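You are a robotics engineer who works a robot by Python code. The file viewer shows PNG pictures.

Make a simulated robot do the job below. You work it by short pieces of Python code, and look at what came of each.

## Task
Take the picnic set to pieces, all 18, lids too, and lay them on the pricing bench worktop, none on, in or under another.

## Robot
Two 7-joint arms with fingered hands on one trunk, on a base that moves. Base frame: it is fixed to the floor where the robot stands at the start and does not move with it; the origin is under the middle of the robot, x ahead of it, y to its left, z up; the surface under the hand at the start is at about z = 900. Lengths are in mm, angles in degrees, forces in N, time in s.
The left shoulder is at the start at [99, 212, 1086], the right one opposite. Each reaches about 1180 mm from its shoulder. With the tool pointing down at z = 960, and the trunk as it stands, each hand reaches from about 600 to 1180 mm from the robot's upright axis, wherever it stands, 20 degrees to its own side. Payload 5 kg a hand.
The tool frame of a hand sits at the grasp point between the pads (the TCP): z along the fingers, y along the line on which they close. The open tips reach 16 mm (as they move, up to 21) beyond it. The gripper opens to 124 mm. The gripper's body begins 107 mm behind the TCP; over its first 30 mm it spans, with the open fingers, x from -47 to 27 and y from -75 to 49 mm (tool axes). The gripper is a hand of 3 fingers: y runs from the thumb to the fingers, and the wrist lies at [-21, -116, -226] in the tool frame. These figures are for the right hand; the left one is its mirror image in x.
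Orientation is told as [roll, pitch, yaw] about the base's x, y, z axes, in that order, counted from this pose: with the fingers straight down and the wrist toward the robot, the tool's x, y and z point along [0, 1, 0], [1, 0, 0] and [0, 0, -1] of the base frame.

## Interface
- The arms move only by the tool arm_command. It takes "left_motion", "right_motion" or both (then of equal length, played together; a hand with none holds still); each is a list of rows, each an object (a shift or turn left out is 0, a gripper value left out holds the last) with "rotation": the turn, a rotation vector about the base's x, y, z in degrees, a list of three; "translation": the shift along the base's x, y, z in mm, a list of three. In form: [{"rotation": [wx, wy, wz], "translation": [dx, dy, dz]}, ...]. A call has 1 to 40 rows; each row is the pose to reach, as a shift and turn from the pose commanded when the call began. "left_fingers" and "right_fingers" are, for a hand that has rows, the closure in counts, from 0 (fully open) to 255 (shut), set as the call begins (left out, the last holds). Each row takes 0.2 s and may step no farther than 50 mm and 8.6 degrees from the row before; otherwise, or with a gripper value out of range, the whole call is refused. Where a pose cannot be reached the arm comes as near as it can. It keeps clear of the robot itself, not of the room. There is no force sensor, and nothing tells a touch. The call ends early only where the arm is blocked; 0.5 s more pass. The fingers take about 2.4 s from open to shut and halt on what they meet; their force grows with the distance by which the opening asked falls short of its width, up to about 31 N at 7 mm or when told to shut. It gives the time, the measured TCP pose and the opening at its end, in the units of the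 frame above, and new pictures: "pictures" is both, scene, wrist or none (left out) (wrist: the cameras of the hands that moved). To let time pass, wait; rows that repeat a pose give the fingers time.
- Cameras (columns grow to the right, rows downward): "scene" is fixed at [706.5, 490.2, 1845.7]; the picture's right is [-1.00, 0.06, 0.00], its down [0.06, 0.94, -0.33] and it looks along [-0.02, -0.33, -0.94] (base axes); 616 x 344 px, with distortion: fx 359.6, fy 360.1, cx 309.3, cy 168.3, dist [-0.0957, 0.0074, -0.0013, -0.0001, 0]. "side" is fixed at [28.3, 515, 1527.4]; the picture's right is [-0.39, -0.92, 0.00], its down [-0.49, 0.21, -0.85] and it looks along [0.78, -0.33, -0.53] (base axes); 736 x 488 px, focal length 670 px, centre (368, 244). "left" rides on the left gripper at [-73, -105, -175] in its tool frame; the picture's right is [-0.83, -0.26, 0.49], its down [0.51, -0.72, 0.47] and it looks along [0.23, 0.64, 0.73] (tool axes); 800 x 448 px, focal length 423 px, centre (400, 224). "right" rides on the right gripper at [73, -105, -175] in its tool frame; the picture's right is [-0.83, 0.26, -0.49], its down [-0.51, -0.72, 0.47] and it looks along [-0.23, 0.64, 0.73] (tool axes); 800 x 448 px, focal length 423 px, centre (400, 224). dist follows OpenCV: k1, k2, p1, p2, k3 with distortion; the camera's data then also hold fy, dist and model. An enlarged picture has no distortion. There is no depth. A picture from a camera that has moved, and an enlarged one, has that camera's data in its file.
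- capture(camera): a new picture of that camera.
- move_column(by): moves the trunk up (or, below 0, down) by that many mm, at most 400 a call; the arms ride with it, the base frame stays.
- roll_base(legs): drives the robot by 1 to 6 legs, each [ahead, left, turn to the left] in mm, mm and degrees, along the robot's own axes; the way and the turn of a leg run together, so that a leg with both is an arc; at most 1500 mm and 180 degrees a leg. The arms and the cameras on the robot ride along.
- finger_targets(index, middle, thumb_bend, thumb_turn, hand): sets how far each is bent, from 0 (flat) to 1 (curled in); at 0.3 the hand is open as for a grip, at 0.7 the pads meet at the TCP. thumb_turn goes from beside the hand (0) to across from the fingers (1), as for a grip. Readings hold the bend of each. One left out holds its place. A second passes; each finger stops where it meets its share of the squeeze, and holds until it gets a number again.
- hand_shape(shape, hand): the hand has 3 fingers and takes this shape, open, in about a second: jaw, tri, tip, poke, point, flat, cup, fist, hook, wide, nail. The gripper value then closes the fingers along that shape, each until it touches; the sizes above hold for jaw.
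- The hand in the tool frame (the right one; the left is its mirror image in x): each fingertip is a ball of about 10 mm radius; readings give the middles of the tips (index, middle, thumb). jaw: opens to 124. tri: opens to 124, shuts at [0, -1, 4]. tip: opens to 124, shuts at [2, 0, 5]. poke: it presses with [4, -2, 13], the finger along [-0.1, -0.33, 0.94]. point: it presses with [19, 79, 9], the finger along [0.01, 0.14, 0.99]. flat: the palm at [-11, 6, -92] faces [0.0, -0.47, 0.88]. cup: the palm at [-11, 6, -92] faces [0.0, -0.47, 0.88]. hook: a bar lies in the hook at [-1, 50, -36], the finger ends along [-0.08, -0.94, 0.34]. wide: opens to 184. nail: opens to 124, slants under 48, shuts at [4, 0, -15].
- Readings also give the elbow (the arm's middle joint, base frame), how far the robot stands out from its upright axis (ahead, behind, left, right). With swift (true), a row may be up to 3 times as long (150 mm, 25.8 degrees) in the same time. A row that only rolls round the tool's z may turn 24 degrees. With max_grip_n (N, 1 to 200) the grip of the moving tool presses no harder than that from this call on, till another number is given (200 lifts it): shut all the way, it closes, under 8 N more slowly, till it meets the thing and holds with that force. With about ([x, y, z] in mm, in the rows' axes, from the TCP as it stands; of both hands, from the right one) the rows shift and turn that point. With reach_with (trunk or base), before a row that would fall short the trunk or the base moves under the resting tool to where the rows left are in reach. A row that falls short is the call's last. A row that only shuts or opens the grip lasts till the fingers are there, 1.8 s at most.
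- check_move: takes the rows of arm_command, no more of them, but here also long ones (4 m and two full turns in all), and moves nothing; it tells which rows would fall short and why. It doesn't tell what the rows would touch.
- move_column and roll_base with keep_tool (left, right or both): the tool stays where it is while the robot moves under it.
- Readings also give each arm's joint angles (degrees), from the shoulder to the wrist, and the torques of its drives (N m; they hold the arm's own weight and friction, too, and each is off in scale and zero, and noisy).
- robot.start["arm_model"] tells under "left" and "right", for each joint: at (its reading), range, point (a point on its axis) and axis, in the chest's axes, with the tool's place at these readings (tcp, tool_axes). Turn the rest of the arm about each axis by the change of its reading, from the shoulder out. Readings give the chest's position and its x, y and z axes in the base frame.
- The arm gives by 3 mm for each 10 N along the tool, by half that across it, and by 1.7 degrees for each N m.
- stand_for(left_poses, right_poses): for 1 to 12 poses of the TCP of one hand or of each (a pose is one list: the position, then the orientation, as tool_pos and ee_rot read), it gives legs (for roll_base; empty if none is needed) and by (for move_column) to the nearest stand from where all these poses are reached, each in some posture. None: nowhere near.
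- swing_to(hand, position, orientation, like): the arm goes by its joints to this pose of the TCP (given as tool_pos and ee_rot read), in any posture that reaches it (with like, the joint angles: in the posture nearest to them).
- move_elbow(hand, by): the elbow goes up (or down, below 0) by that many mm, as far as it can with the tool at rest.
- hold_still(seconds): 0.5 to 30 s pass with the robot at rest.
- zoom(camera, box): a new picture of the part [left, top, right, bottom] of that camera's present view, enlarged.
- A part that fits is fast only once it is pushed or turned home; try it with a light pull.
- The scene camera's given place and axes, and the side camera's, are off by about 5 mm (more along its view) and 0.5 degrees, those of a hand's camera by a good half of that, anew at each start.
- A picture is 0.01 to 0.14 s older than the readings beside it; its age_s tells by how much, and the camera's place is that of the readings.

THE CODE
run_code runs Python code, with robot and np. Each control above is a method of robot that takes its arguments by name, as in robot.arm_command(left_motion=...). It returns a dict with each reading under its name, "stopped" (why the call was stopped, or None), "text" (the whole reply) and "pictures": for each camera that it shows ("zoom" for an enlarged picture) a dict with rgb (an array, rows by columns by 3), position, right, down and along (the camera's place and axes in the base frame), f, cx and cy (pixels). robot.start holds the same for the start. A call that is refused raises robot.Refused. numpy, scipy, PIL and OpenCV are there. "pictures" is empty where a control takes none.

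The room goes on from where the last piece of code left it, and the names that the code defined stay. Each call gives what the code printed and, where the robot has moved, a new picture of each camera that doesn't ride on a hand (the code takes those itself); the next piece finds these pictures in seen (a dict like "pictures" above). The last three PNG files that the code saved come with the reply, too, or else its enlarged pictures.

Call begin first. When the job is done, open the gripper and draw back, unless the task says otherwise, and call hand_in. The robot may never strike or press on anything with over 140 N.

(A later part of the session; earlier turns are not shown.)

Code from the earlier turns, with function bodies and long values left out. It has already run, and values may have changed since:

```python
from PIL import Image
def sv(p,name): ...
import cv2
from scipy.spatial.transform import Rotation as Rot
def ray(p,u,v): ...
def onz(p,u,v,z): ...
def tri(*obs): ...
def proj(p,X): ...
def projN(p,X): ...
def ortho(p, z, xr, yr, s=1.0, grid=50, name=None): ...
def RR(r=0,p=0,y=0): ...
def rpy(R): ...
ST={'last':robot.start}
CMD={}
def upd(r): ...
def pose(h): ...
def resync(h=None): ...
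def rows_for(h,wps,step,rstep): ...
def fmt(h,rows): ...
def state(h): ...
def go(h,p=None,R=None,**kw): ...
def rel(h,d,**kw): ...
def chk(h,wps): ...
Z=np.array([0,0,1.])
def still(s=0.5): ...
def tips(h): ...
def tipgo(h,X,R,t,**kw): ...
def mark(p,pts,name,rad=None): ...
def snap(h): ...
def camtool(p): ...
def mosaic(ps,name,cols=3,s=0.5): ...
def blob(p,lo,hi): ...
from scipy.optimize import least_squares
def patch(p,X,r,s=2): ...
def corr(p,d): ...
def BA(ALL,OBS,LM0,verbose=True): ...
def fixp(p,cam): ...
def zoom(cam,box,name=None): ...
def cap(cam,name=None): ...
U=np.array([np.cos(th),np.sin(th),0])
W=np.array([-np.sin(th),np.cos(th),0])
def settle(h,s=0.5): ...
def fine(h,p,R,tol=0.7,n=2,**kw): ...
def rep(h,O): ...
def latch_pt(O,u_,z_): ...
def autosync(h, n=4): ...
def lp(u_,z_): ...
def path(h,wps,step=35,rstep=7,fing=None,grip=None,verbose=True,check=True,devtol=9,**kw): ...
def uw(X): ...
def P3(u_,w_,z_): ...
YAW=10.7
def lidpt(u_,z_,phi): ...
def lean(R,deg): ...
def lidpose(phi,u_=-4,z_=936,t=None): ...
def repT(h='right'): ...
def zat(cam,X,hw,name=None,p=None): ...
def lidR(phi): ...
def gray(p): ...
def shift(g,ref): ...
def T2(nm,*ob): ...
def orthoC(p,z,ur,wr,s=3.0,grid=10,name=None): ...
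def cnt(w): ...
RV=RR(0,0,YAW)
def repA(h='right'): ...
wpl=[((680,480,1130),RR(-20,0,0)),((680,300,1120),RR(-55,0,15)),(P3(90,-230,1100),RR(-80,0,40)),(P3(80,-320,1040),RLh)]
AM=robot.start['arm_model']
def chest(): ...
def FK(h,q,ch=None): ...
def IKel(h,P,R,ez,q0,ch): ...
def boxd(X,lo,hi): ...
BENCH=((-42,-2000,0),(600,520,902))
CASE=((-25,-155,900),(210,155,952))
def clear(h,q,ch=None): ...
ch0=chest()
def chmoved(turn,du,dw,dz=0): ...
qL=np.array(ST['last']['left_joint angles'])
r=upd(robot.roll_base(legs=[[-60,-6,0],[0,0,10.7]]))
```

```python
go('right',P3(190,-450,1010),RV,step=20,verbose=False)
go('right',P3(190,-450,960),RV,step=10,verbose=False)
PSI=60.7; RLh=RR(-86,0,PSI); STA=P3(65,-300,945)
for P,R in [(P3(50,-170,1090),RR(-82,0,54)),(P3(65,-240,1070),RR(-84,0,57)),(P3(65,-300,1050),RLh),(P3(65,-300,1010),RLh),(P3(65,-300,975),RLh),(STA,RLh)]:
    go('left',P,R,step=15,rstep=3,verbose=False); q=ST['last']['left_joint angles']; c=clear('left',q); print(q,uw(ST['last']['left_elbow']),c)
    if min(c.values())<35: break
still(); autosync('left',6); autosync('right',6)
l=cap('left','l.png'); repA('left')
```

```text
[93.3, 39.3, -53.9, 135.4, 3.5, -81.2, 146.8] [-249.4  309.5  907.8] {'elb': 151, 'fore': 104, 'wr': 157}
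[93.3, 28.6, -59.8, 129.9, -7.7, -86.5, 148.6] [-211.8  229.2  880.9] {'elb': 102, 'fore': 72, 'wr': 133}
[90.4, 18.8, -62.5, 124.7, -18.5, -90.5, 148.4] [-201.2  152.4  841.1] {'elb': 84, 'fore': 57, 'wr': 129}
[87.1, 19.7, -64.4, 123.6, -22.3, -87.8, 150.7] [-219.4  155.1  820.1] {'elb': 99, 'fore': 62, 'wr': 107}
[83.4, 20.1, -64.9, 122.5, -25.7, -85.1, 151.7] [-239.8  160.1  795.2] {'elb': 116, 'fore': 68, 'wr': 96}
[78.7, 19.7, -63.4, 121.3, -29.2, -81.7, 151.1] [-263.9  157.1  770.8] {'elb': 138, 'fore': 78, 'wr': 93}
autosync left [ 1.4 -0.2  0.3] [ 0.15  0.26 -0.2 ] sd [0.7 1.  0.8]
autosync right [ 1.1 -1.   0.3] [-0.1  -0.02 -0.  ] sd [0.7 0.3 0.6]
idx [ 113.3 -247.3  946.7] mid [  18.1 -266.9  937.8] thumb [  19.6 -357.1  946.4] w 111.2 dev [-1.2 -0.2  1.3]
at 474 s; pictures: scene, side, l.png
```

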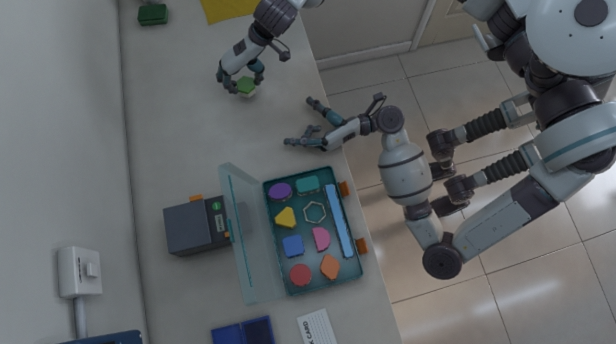

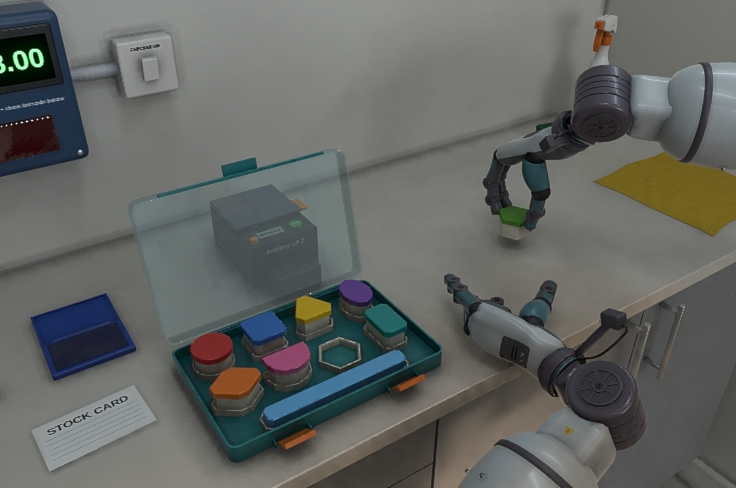

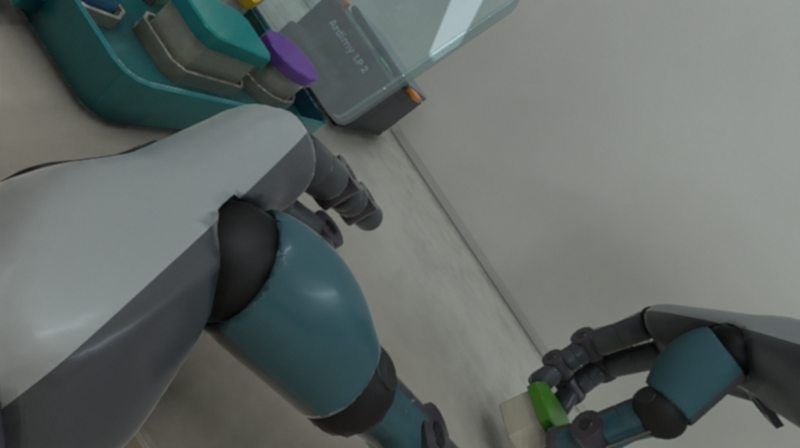

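```python
go('left',STA,RLh,fing=cnt(75),verbose=False); still(1.5); repA('left')
PC=STA+RLh@np.array([0,-0.5,4.0]); print(uw(PC))
def at_station(R,c,dz):
    # right TCP so that the tin's axis (tool xy = c) is on the pinch centre; dz above pinch centre
    return PC-R@np.array([c[0],c[1],0])+Z*dz
Rg=RR(0,0,PSI-60); cg=(0,-2.4)
path('right',[(P3(170,-420,1030),RV),(at_station(Rg,cg,90),Rg)],step=20,verbose=False)
go('right',at_station(Rg,cg,55),Rg,step=8,verbose=False); still(); repA()
s=zat('side',PC+Z*20,70); mark(s,list(tips('left'))+list(tips('right')),'z1.png',[10]*6)
cap('left','l.png'); cap('right','r.png');
```

```text
idx [  98.4 -268.2  944.9] mid [  16.9 -266.6  935.6] thumb [  35.3 -339.2  945.2] w 72.5 dev [-0.6 -0.8  0.6]
[  67.7 -302.9  944.7]
idx [ 100.9 -297.1  994.9] mid [  96.1 -321.3  994.9] thumb [  31.7 -297.4  995.9] w 45.9 dev [-2.6 -0.7  0.5]
at 483 s; pictures: scene, side, z1.png, l.png, r.png
```

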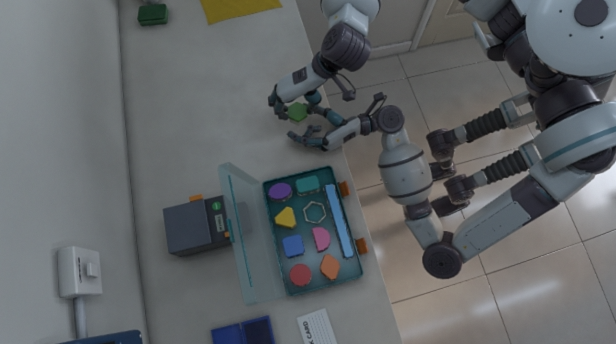

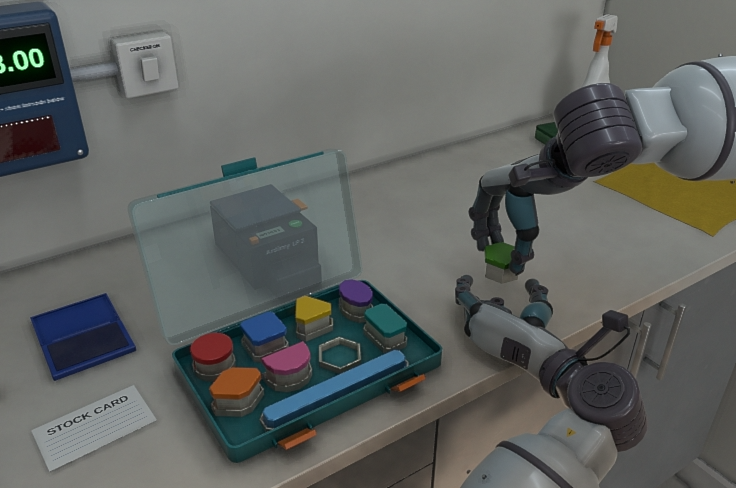

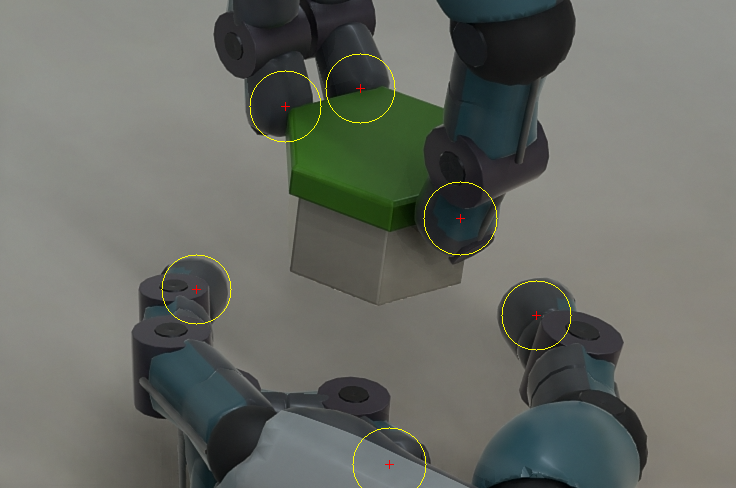

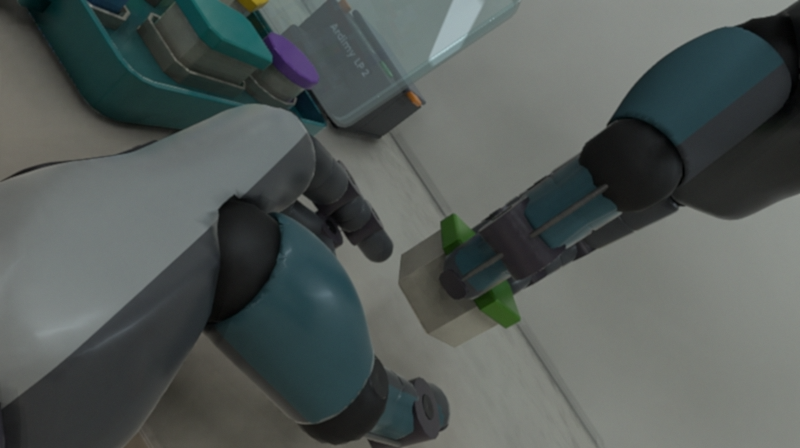

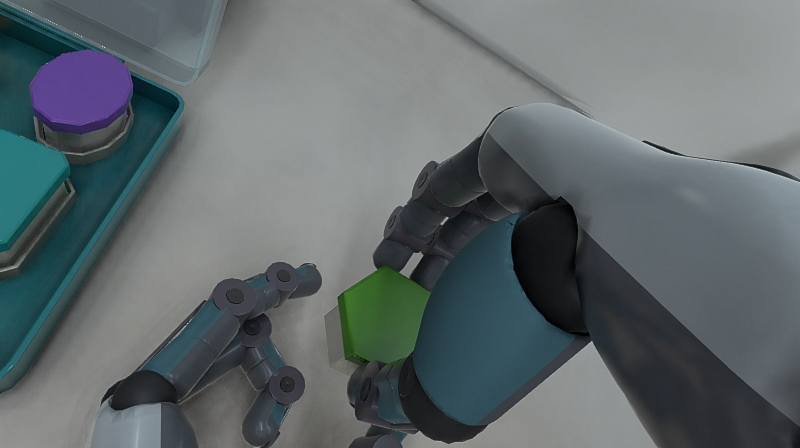

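```python
go('right',at_station(Rg,cg,27)+np.array([1.5,0.5,0]),Rg,step=5,verbose=False); still(); repA()
s=zat('side',PC+Z*10,60,'z1.png')
rel('left',[0,0,0],fing=255,grip=10,verbose=False); still(1); repA('left'); repA()
s=zat('side',PC+Z*10,60,'z2.png'); zat('left',PC+Z*10,150,'z3.png');
```

```text
idx [ 104.4 -296.2  967.4] mid [  99.6 -320.3  967.4] thumb [  35.2 -296.4  968.4] w 45.9 dev [-0.8  0.4  1. ]
idx [  87.3 -279.9  946.1] mid [   8.2 -257.4  937.2] thumb [  47.  -326.7  945. ] w 42.4 dev [-0.5 -0.5  0.3]
idx [ 103.7 -297.2  966.1] mid [  98.9 -321.3  966.1] thumb [  34.5 -297.4  967.1] w 45.8 dev [-1.3 -0.7 -0.3]
at 488 s; pictures: scene, side, z1.png, z2.png, z3.png
```

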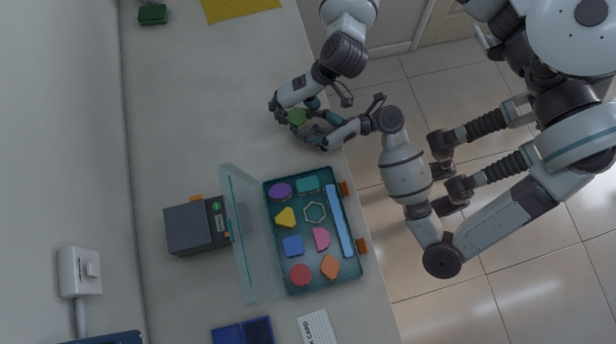

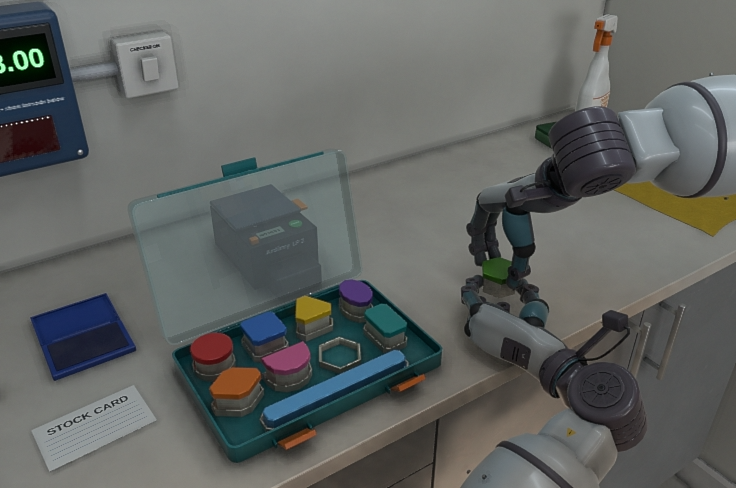

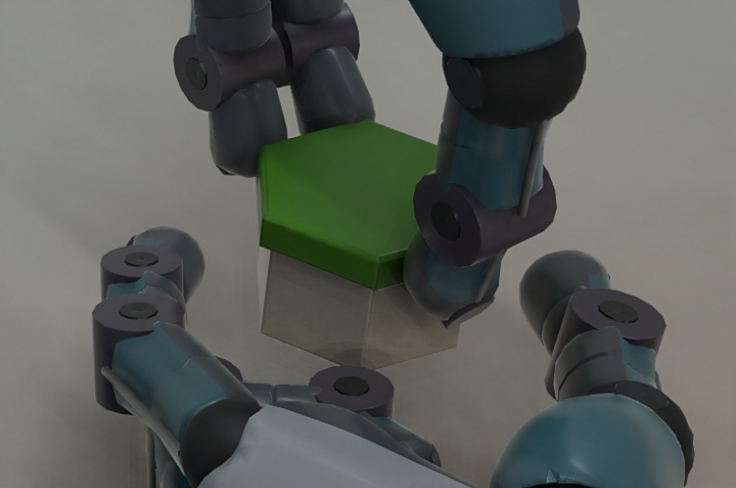

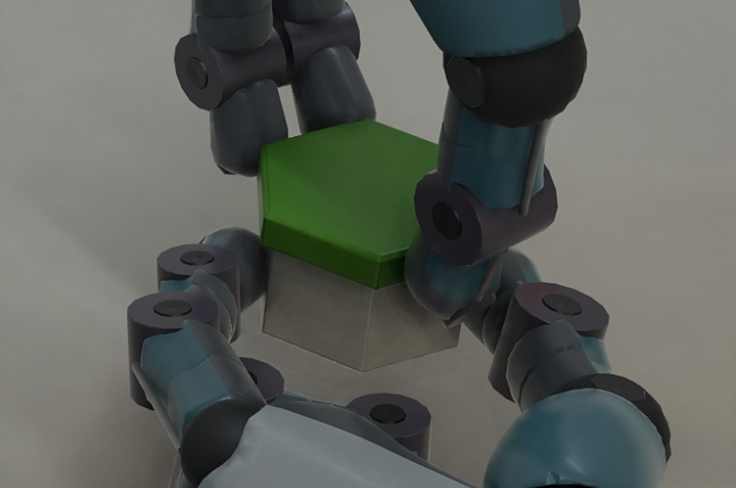

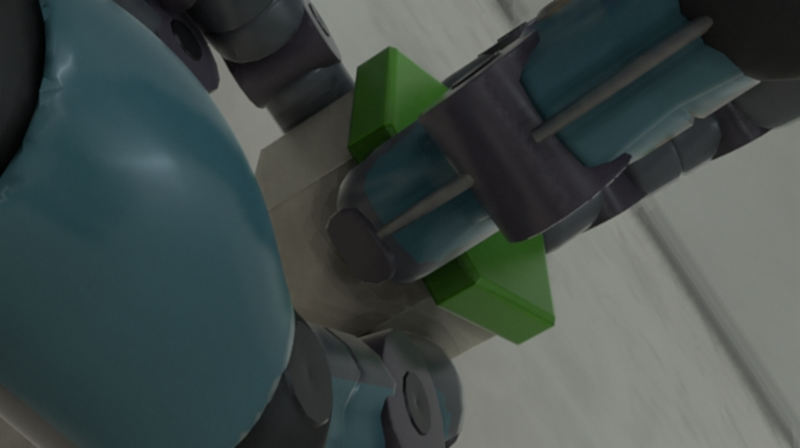

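```python
rel('left',[0,0,0],fing=255,grip=22,verbose=False); rel('right',[0,0,0],fing=255,grip=22,verbose=False); still(0.5); repA('left'); repA()
for i in range(6):
    rel('right',Z*2,step=1,verbose=False); r=ST['last']
    print(i,'R',(pose('right')[0]-CMD['right'][0]).round(1),r['right_width'],r['right_joint torques'][:4],'L',(pose('left')[0]-CMD['left'][0]).round(1),r['left_width'],r['left_fingertips'][0],r['left_fingertips'][2])
s=zat('side',PC+Z*10,60,'z2.png'); zat('left',PC+Z*10,150,'z3.png');
```

```text
idx [  86.2 -280.9  944.9] mid [   7.7 -256.5  936.9] thumb [  47.  -326.6  945.6] w 40.6 dev [-0.6 -0.7  0.3]
idx [ 103.9 -297.2  965.5] mid [  99.8 -321.2  966.3] thumb [  36.  -296.8  967.4] w 43.9 dev [-1.2 -0.6 -0.3]
0 R [-1.3 -0.6 -1.8] 43.8 [37.06, -0.8, 15.65, -8.19] L [-0.6 -0.6  0.6] 40.6 [0.2, 29.1, 4.3] [-0.6, -31.1, 3.4]
1 R [-0.4 -0.9 -1.5] 43.5 [39.5, -1.54, 17.54, -8.7] L [-1.3 -1.5  1.3] 40.6 [0.2, 29.1, 4.3] [-0.6, -31.1, 3.4]
2 R [-1.9  1.3 -3.1] 43.2 [39.56, 0.66, 20.12, -9.01] L [-1.1 -1.6  1.8] 40.6 [0.2, 29.1, 4.3] [-1.3, -31.3, 2.7]
3 R [-0.9  0.5 -1.3] 43.2 [35.3, -1.58, 15.87, -8.71] L [ 0.1 -0.4 -0.7] 40.6 [0.2, 29.1, 4.3] [0.3, -30.7, 2.5]
4 R [-0.8  1.3 -0.5] 43.2 [36.8, -0.17, 16.44, -8.42] L [-0.6  1.1  0.2] 40.6 [0.2, 29.1, 4.3] [0.3, -30.7, 2.5]
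5 R [-0.5  0.  -0. ] 43.2 [37.88, 0.3, 15.72, -7.88] L [-0.6  1.   0.2] 40.6 [0.2, 29.1, 4.3] [0.3, -30.7, 2.5]
at 494 s; pictures: scene, side, z2.png, z3.png
```

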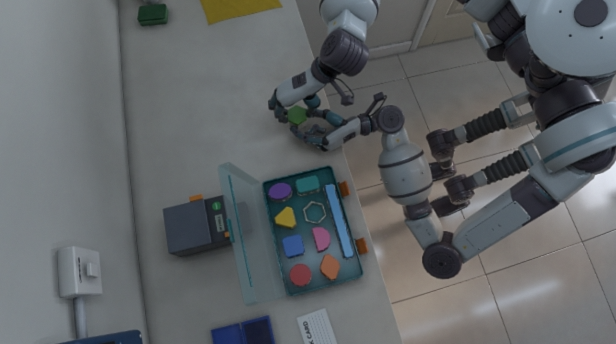

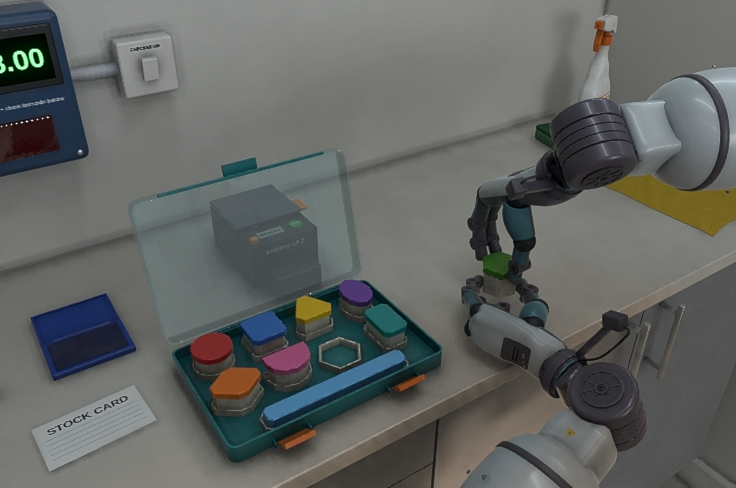

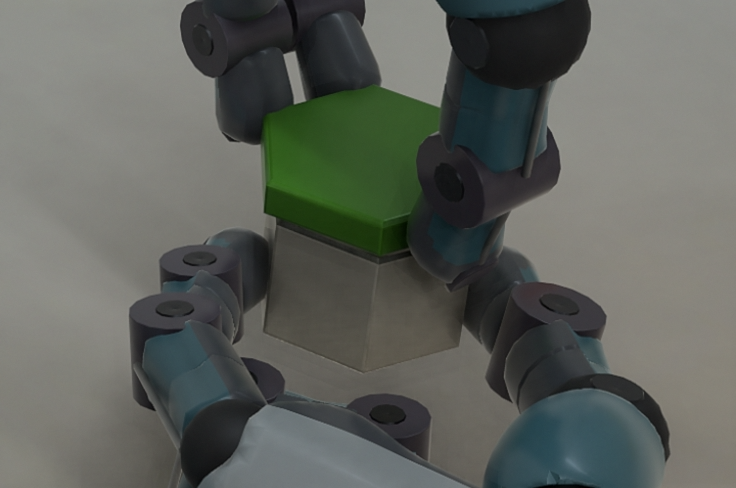

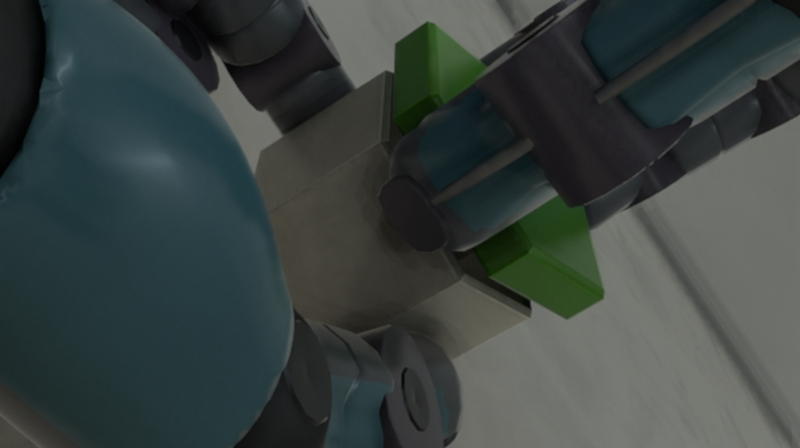

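```python
ZT=902.0
LIDSP=[(350,-290),(350,-380),(350,-470),(350,-560),(350,-650),(160,-470),(160,-560),(160,-650)]
TINSP=[(255,-290),(255,-380),(255,-470),(255,-560),(255,-650),(65,-470),(65,-560),(65,-650)]
rel('right',Z*50,step=8,verbose=False)
su,sw=LIDSP[0]
path('right',[(P3(200,-330,1030),RV),(P3(su,sw,1000),RV)],step=25,verbose=False)
go('right',P3(su,sw,930),RV,step=10,verbose=False); still(); repA(); print(state('right'))
zat('side',PC+Z*10,60,'z1.png')
for z in (924,920,918,916):
    go('right',P3(su,sw,z),RV,step=2,verbose=False); repA(); print(ST['last']['right_joint torques'])
zat('side',P3(su,sw,915),40,'z2.png'); zat('right',P3(su,sw,910),140,'z3.png');
```

```text
idx [ 380.4 -277.8  923.6] mid [ 380.9 -302.4  925.1] thumb [ 314.2 -290.7  926.2] w 43.1 dev [-1.6 -0.1 -0.1]
right t=501.2 pos=[977.2, 82.9, 929.9] rot=[-0.1, -0.1, 10.6] w=43.1 J=[133.1, 23.1, -97.4, 60.9, 73.4, -60.9, 44.0]
idx [ 381.  -276.8  917.9] mid [ 381.5 -301.4  919.4] thumb [ 314.8 -289.8  920.5] w 43.1 dev [-1.2  0.9  0.2]
[50.85, 3.86, 12.15, -6.67, -0.32, 0.57, 0.48]
idx [ 381.6 -276.5  914.5] mid [ 382.1 -301.   916. ] thumb [ 315.4 -289.4  917.1] w 43.1 dev [-0.7  1.4  0.8]
[50.63, 4.67, 13.42, -6.55, -0.48, 0.61, 0.5]
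idx [ 380.5 -278.5  911.5] mid [ 380.6 -303.   912.6] thumb [ 312.6 -290.6  912.9] w 43.2 dev [-1.4 -0.8 -0.2]
[52.44, 3.47, 13.04, -6.37, -0.36, 0.66, 0.44]
idx [ 380.5 -276.7  910.2] mid [ 380.6 -301.2  911.3] thumb [ 312.6 -288.7  911.6] w 43.2 dev [-1.7  1.   0.5]
[50.53, 4.33, 14.11, -6.42, -0.3, 0.76, 0.53]
at 504 s; pictures: scene, side, z1.png, z2.png, z3.png
```

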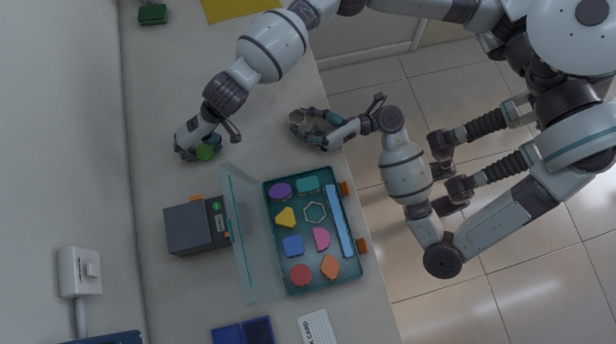

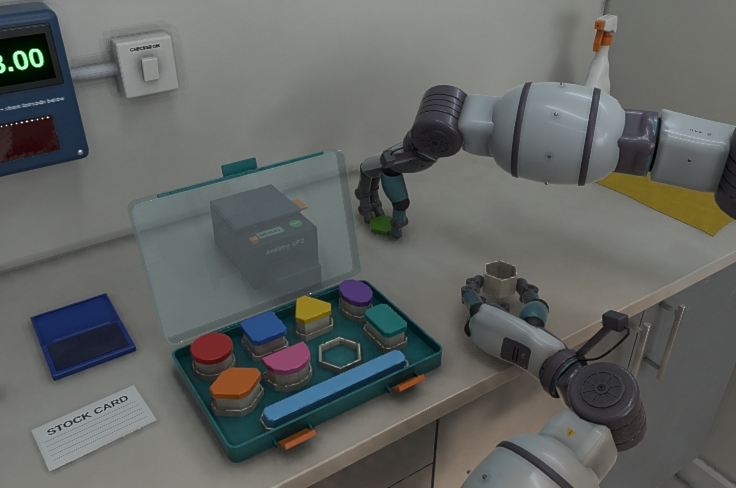

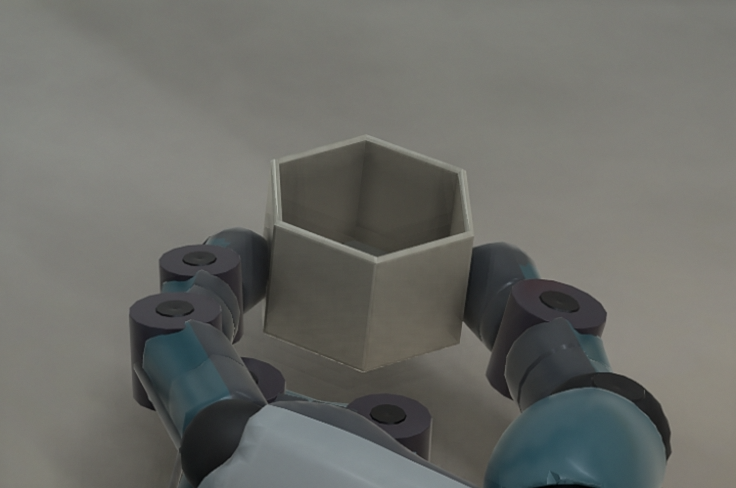

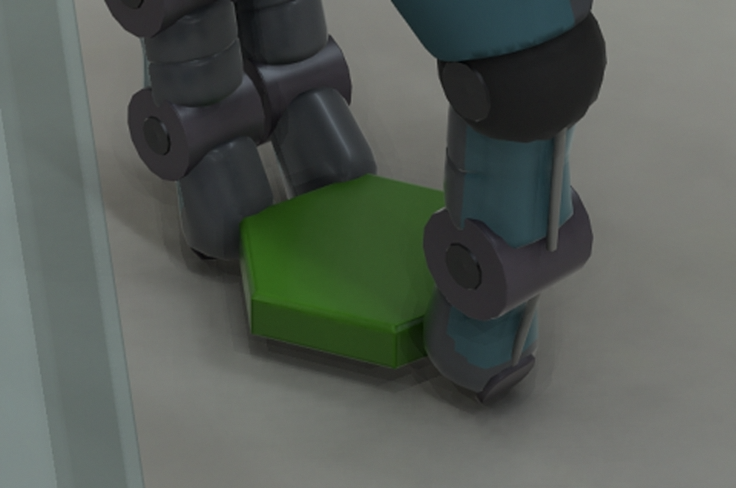

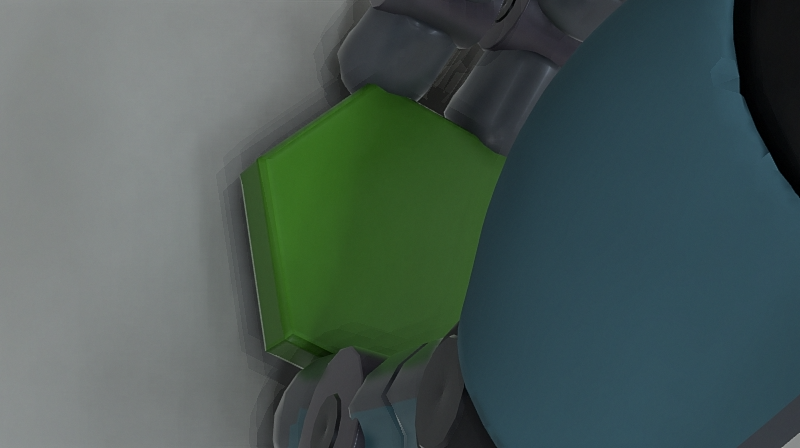

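```python
for z in (914.5,913,912):
    go('right',P3(su,sw,z),RV,step=2,verbose=False); repA(); print(ST['last']['right_joint torques'])
go('right',P3(su,sw,914),RV,step=2,verbose=False)
rel('right',[0,0,0],fing=cnt(62),verbose=False); still(0.7); repA()
zat('side',P3(su,sw,915),40,'z2.png')
rel('right',Z*20,step=5,verbose=False); rel('right',Z*70,step=20,verbose=False)
zat('side',P3(su,sw,915),40,'z3.png')
ct=zat('scene',PC+Z*20,30,'z1.png')
```

```text
idx [ 380.4 -276.6  910.1] mid [ 380.5 -301.1  911.2] thumb [ 312.5 -288.7  911.5] w 43.2 dev [-1.8  1.   1.9]
[49.04, 4.76, 13.52, -6.07, -0.27, 0.68, 0.51]
idx [ 379.1 -277.   911.2] mid [ 380.9 -301.2  911.1] thumb [ 312.9 -288.9  911.1] w 43.3 dev [-1.4  0.9  3.2]
[47.39, 3.35, 12.71, -5.24, -0.15, 0.53, 0.55]
  dev [-1.2  0.7  4.1] 0.4
idx [ 379.9 -275.4  911.7] mid [ 381.1 -301.5  911. ] thumb [ 313.1 -289.2  911. ] w 43.3 dev [-1.2  0.7  4.1]
[44.38, 3.18, 10.93, -4.99, 0.08, 0.36, 0.45]
idx [ 387.2 -277.4  911. ] mid [ 386.7 -301.8  910.7] thumb [ 314.5 -290.   913.1] w 52.0 dev [-0.5 -0.4  1.5]
at 510 s; pictures: scene, side, z2.png, z3.png, z1.png
```

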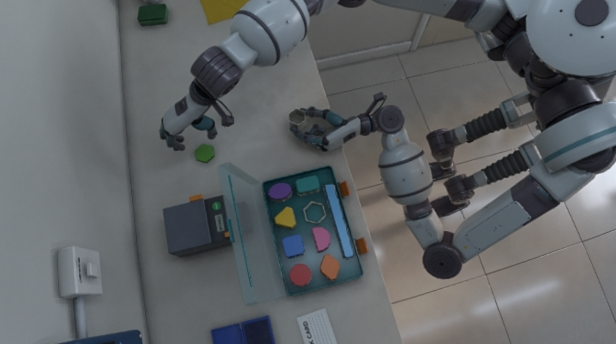

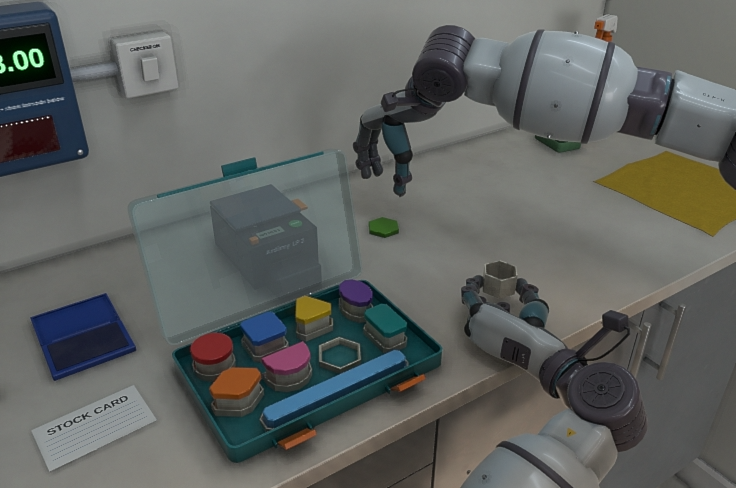

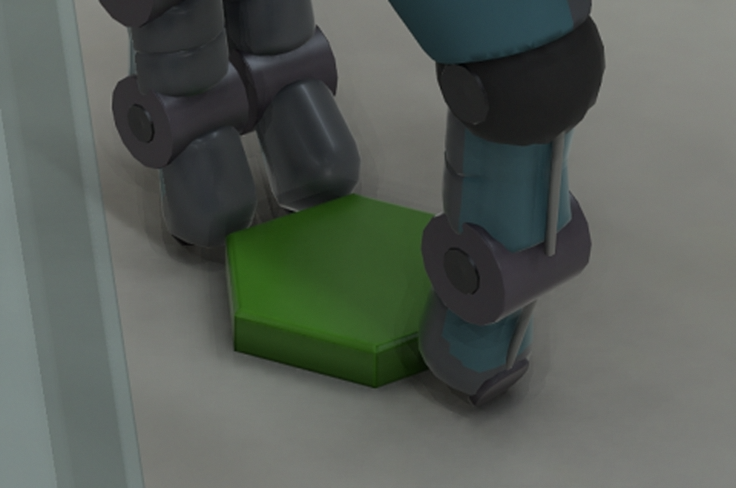

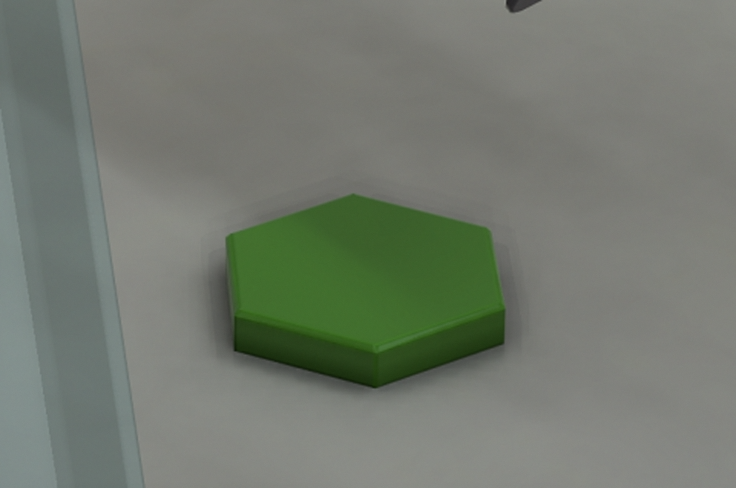

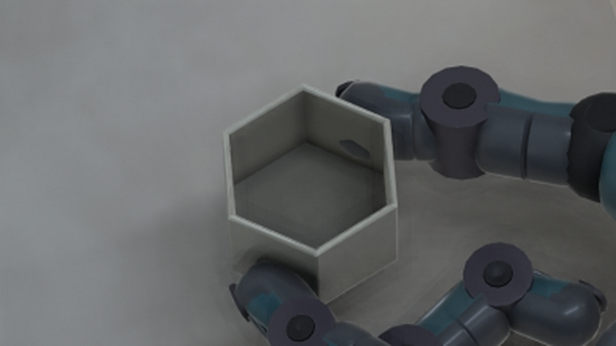

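```python
rel('left',[0,0,0],fing=255,grip=10,verbose=False)
path('right',[(P3(200,-320,1030),RV),(at_station(Rg,(0,-1),70)+np.array([1,0,0]),Rg)],step=30,fing=cnt(57),verbose=False)
go('right',at_station(Rg,(0,-1),42)+np.array([1,0,0]),Rg,step=8,verbose=False); still(); repA()
go('right',at_station(Rg,(0,-1),21)+np.array([1,0,0]),Rg,step=5,verbose=False); still(); repA()
zat('side',PC+Z*10,60,'z1.png')
rel('right',[0,0,0],fing=255,grip=8,verbose=False); still(1); repA(); repA('left')
zat('side',PC+Z*10,60,'z2.png');zat('right',PC+Z*10,140,'z3.png');
```

```text
idx [ 109.2 -297.3  981.9] mid [ 104.5 -320.8  982.2] thumb [  29.6 -295.8  983.3] w 56.9 dev [-0.8  0.7 -0.1]
idx [ 107.9 -295.6  961.3] mid [ 103.2 -319.1  961.6] thumb [  28.2 -294.1  962.7] w 56.9 dev [-2.4  2.1  0.3]
idx [ 101.  -294.5  960.6] mid [  97.3 -317.9  961.1] thumb [  35.3 -296.1  962.9] w 42.8 dev [-2.1  2.1  0.2]
idx [  88.3 -278.6  946. ] mid [   8.4 -255.   936.8] thumb [  47.6 -326.4  944.6] w 38.6 dev [-0.2  0.8  0.2]
at 520 s; pictures: scene, side, z1.png, z2.png, z3.png
```

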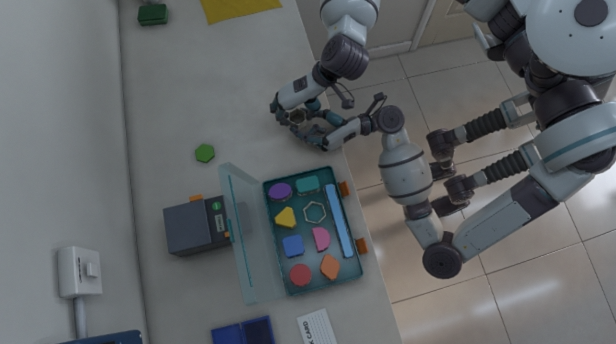

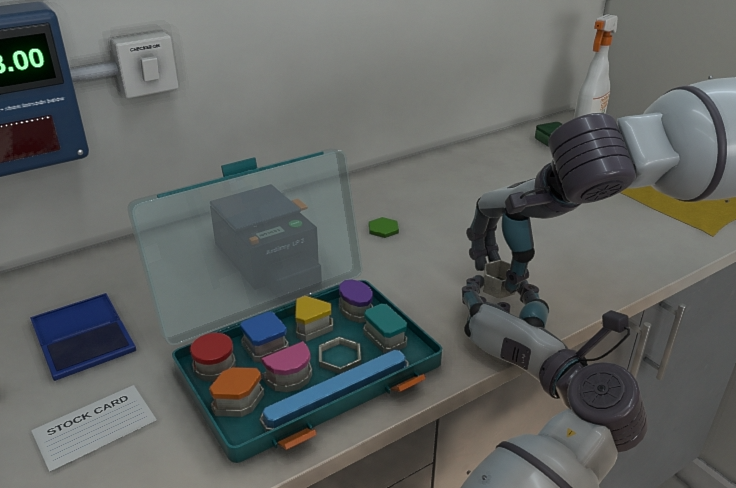

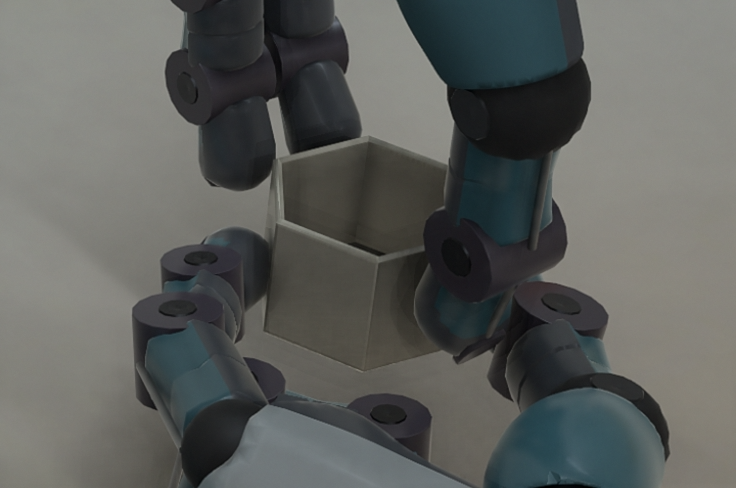

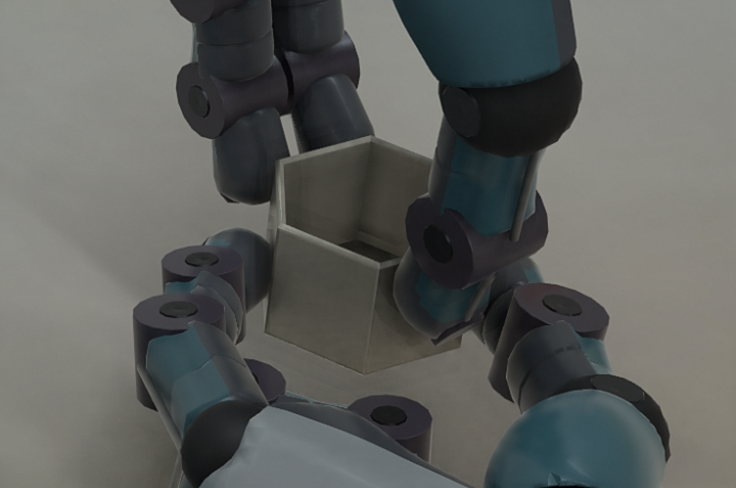

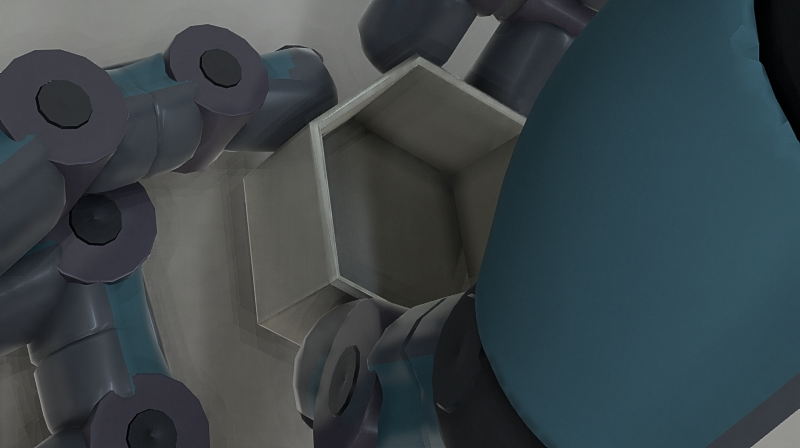

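```python
rel('left',[0,0,0],fing=cnt(78),verbose=False); still(0.7); repA('left')
rel('right',Z*60,step=8,verbose=False)
su,sw=TINSP[0]
path('right',[(P3(su,sw,1010),RV)],step=25,verbose=False)
go('right',P3(su,sw,942),RV,step=10,verbose=False); still()
for z in (938,936,934.5,933,932):
    go('right',P3(su,sw,z),RV,step=2,verbose=False); print(z,(pose('right')[0]-CMD['right'][0]).round(1),ST['last']['right_joint torques'])
zat('side',P3(su,sw,920),45,'z2.png');
```

```text
idx [ 100.4 -264.9  945.2] mid [  18.4 -265.9  935.5] thumb [  37.1 -340.4  943.6] w 81.3 dev [0.3 0.7 0.2]
938 [-0.1  0.7  0.5] [45.61, 1.57, 16.67, -7.29, -0.54, 0.43, 0.66]
936 [-0.8  1.3 -0.1] [45.51, 3.85, 16.07, -7.79, -0.42, 0.47, 0.59]
934.5 [-0.8  0.6  0.2] [45.55, 3.95, 15.59, -6.77, -0.76, 0.62, 0.35]
933 [-0.4  1.3  0. ] [45.56, 2.6, 15.37, -6.0, -0.75, 0.33, 0.51]
932 [-0.2  0.8  0. ] [44.81, 2.17, 15.31, -6.5, -0.36, 0.65, 0.36]
at 532 s; pictures: scene, side, z2.png
```

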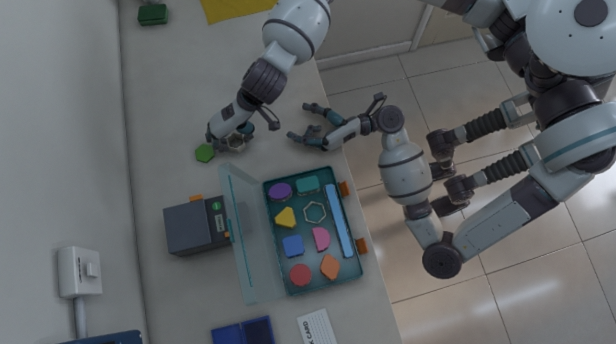

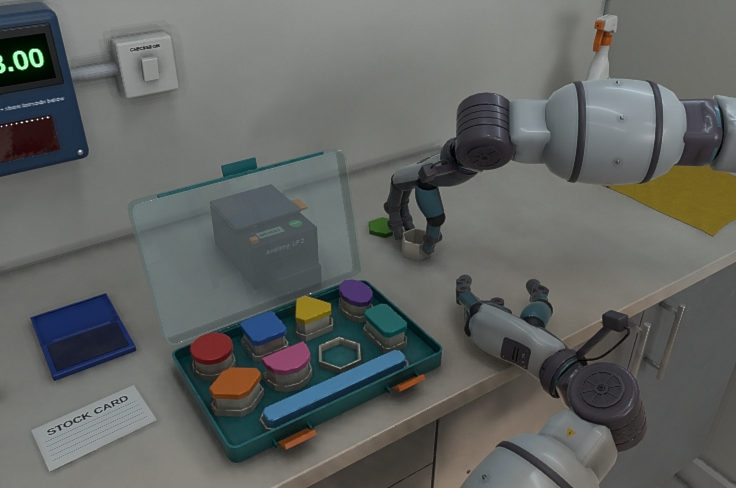

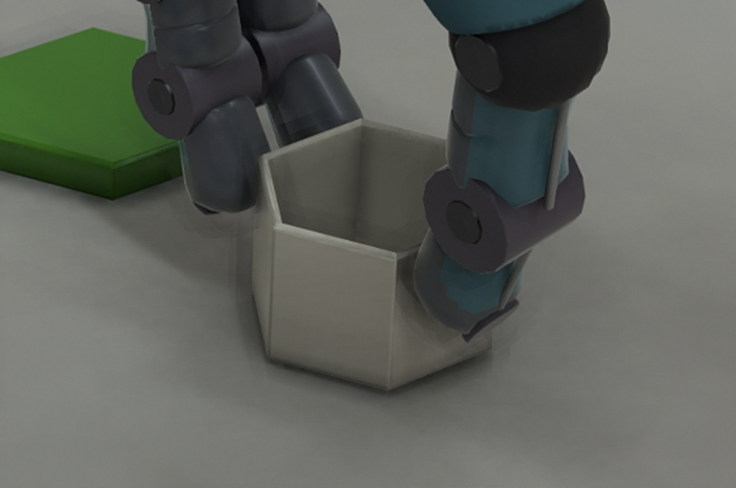

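```python
for z in (931,930):
    go('right',P3(su,sw,z),RV,step=2,verbose=False); print(z,(pose('right')[0]-CMD['right'][0]).round(1),ST['last']['right_joint torques'])
rel('right',[0,0,0],fing=cnt(60),verbose=False); still(0.7); repA()
rel('right',Z*24,step=6,verbose=False); rel('right',Z*70,step=20,verbose=False)
zat('side',P3(su,sw,920),45,'z2.png')
print(clear('right',ST['last']['right_joint angles']))
# reach tests for the remaining picks
for nm,u_,w_,y in [('teal',88,-111,90),('teal',88,-111,0),('purple',164,-111,90),('purple',164,-111,0),('red',164,110.5,0),('red',164,110.5,45),('orange',88,110.5,0)]:
    R=RR(0,0,YAW+y); print(nm,y,chk('right',[(P3(100,-250,1050),RV),(P3(u_,w_,1040),R),(P3(u_,w_,950),R)]).split('\n')[0][:200])
for y in (-29.3,60.7,-60): print(y,chk('right',[(P3(150,-300,1050),RR(0,0,y)),(STA+Z*25,RR(0,0,y))]).split('\n')[0][:200])
```

```text
931 [-0.3  0.7  0.9] [43.71, 1.42, 16.12, -7.45, -0.46, 0.39, 0.17]
930 [-0.3  0.7  1.6] [43.05, 2.2, 16.56, -6.75, 0.01, 0.35, 0.2]
idx [ 296.3 -276.7  925.1] mid [ 297.3 -302.6  924.9] thumb [ 216.4 -289.1  927.8] w 58.9 dev [1.8 0.8 0.1]
{'elb': 233, 'fore': 250, 'wr': 256}
teal 90 every row is in reach
teal 0 every row is in reach
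purple 90 every row is in reach
purple 0 every row is in reach
red 0 every row is in reach
red 45 every row is in reach
orange 0 every row is in reach
-29.3 every row is in reach
60.7 every row is in reach
-60 every row is in reach
at 537 s; pictures: scene, side, z2.png
```

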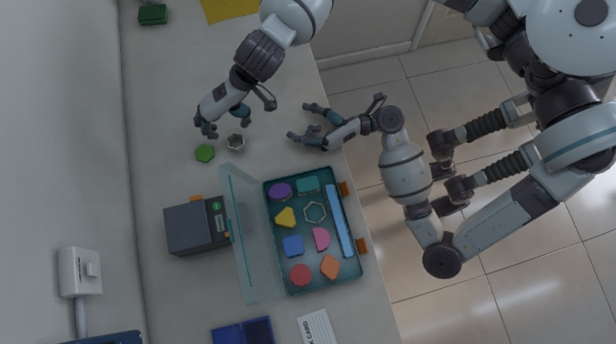

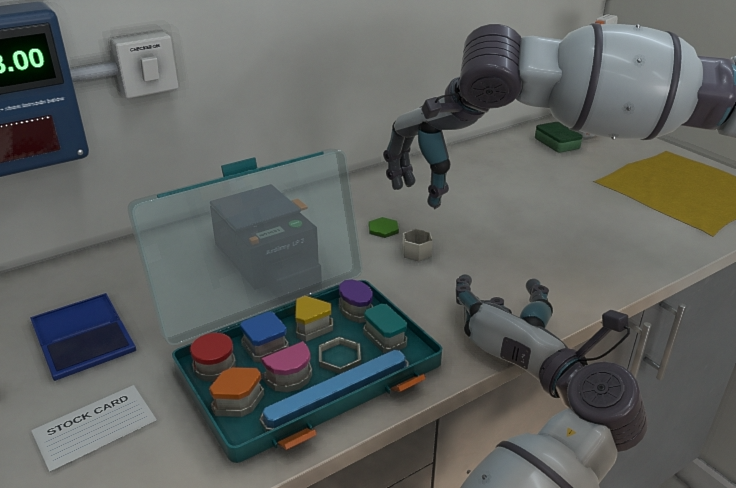

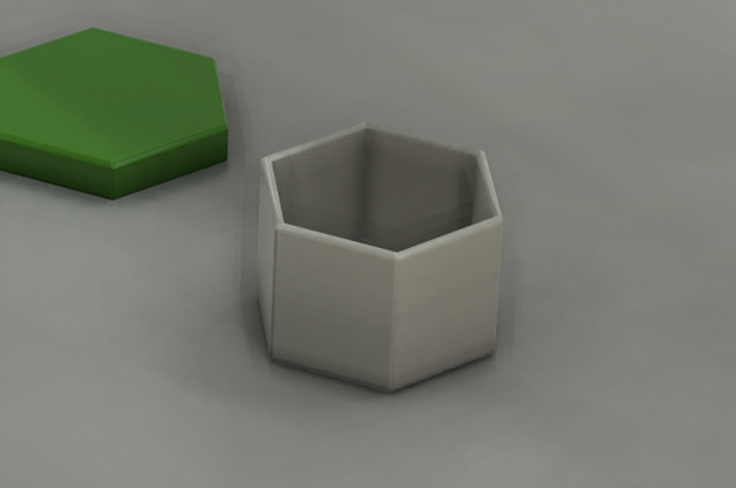

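```python
SHOT=[]
def shot(cam,X,hw):
    p=zat(cam,X,hw); SHOT.append(cv2.resize(np.asarray(p['rgb']).astype(np.uint8),(480,int(480*p['rgb'].shape[0]/p['rgb'].shape[1])),interpolation=cv2.INTER_AREA)); return p
def sheet(name='s.png',cols=3):
    ims=[np.pad(i,((0,320-i.shape[0]),(0,0),(0,0))) for i in SHOT]
    while len(ims)%cols: ims.append(np.zeros_like(ims[0]))
    Image.fromarray(np.vstack([np.hstack(ims[i:i+cols]) for i in range(0,len(ims),cols)])).save(name); SHOT.clear()
def wid(h): return ST['last'][h+'_width']
def guard():
    for h in ('left','right'):
        c=clear(h,ST['last'][h+'_joint angles'])
        if min(c.values())<30: raise RuntimeError(f'{h} arm near bench {c}')
def pick(T):
    R=RR(0,0,YAW+T['yaw']); C=P3(*T['c'],0)+R@np.array([0,0.6,0])
    cur=uw(CMD['right'][0])
    wps=[(P3(cur[0],cur[1],1040),None)]
    if cur[1]<-200: wps+=[(P3(min(cur[0],150),min(cur[1],-290) if cur[0]>150 else cur[1],1040),RV),(P3(100,-200,1040),RR(0,0,YAW+T['yaw']*0.6))]
    path('right',wps+[(C+Z*1030,R)],step=35,fing=cnt(T['W']+7),verbose=False); guard()
    go('right',C+Z*972,R,step=12,verbose=False); still(0.7)
    e=[pose('right')[0]-CMD['right'][0]]
    for z in (970,968,967): go('right',C+Z*z,R,verbose=False); e.append(pose('right')[0]-CMD['right'][0])
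    e=np.mean(e,0); CMD['right']=(CMD['right'][0]+e,CMD['right'][1]); print('sync',e.round(1))
    go('right',C+Z*951,R,step=4,verbose=False); still(); repA()
    shot('side',C+Z*950,60)
    rel('right',[0,0,0],fing=255,grip=10,verbose=False); still(1); repA()
    if not T['W']-12<wid('right')<T['W']+1: raise RuntimeError('grip width')
    f=np.array(ST['last']['right_fingertips']); T['cy']=float(((f[0,1]+f[1,1])/2+f[2,1])/2)
    rel('right',Z*20,step=3,verbose=False); shot('side',C+Z*955,60); shot('right',C+Z*960,140)
    go('right',C+Z*1040,R,step=12,verbose=False); repA()
def to_station(T):
    R=RR(0,0,PSI-T['x']); c=np.array(T.get('off',(0,0)))+np.array([0,T['cy']]); T['R']=R; T['cc']=c
    rel('left',[0,0,0],fing=cnt(T['LW']+24),verbose=False)
    path('right',[(P3(90,-200,1050),RR(0,0,(YAW+T['yaw']+PSI-T['x'])/2)),(at_station(R,c,100),R)],step=25,rstep=6,verbose=False); guard()
    go('right',at_station(R,c,58),R,step=10,verbose=False); still(0.7)
    e=[pose('right')[0]-CMD['right'][0]]
    for z in (56,54,52): go('right',at_station(R,c,z),R,verbose=False); e.append(pose('right')[0]-CMD['right'][0])
    e=np.mean(e,0); CMD['right']=(CMD['right'][0]+e,CMD['right'][1]); print('sync',e.round(1))
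    go('right',at_station(R,c,27),R,step=5,verbose=False); still(); repA()
    shot('side',PC+Z*10,60)
    rel('left',[0,0,0],fing=255,grip=10,verbose=False); still(1); repA('left'); repA()
    shot('side',PC+Z*10,60); shot('right',PC+Z*15,150)
    if not T['LW']-12<wid('left')<T['LW']+2: raise RuntimeError('left grip width')
TIN={'pink':dict(c=(87.5,36.5),yaw=0,W=40,x=90,off=(0,6.5),LW=53,BW=34),
     'orange':dict(c=(87.6,110.5),yaw=0,W=47,x=90,off=(0,0.7),LW=56,BW=40),
     'blue':dict(c=(164.3,36.5),yaw=0,W=50,x=90,LW=44,BW=44),
     'red':dict(c=(163,110.5),yaw=0,W=51,x=75,off=(0,1),LW=47,BW=45),
     'yellow':dict(c=(163.9-2.05,-37.5-3.55),yaw=60,W=49,x=60,off=(3.55,6.15),LW=43,BW=43),
     'teal':dict(c=(88.3,-111),yaw=90,W=38,x=90,LW=54,BW=32),
     'purple':dict(c=(164,-110.3),yaw=90,W=41,x=90,off=(0,0.7),LW=55,BW=35)}
T=TIN['pink']
try:
    pick(T); to_station(T)
finally: sheet()
```

```text
dev [-2.9  2.7 -0.5] 0.2
sync [ 0.4 -0.1  0.1]
idx [120.6  48.6 947. ] mid [119.4  25.8 947.6] thumb [ 51.9  37.2 949.6] w 47.9 dev [-1.4  0.4  1.9]
idx [114.4  48.7 947. ] mid [113.1  24.2 947.1] thumb [ 57.7  37.2 948.3] w 35.8 dev [-1.5  0.2  0.5]
idx [ 113.    48.  1037.2] mid [ 113.7   23.9 1036.8] thumb [  56.8   36.7 1037.5] w 35.8 dev [-0.9  0.   1.2]
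sync [-0.9  1.  -0.3]
idx [  91.5 -305.7  965.8] mid [  75.1 -324.3  966.9] thumb [  41.1 -277.7  967.3] w 35.1 dev [-0.8  1.7 -0.4]
idx [  88.8 -277.6  945.5] mid [   7.1 -256.2  937. ] thumb [  44.  -330.1  944.1] w 46.6 dev [-0.8  0.4 -0.3]
idx [  90.5 -304.   966.4] mid [  75.4 -324.7  967.4] thumb [  39.8 -277.6  968.2] w 37.5 dev [-0.8  1.7 -0.3]
at 565 s; pictures: scene, side, s.png
```

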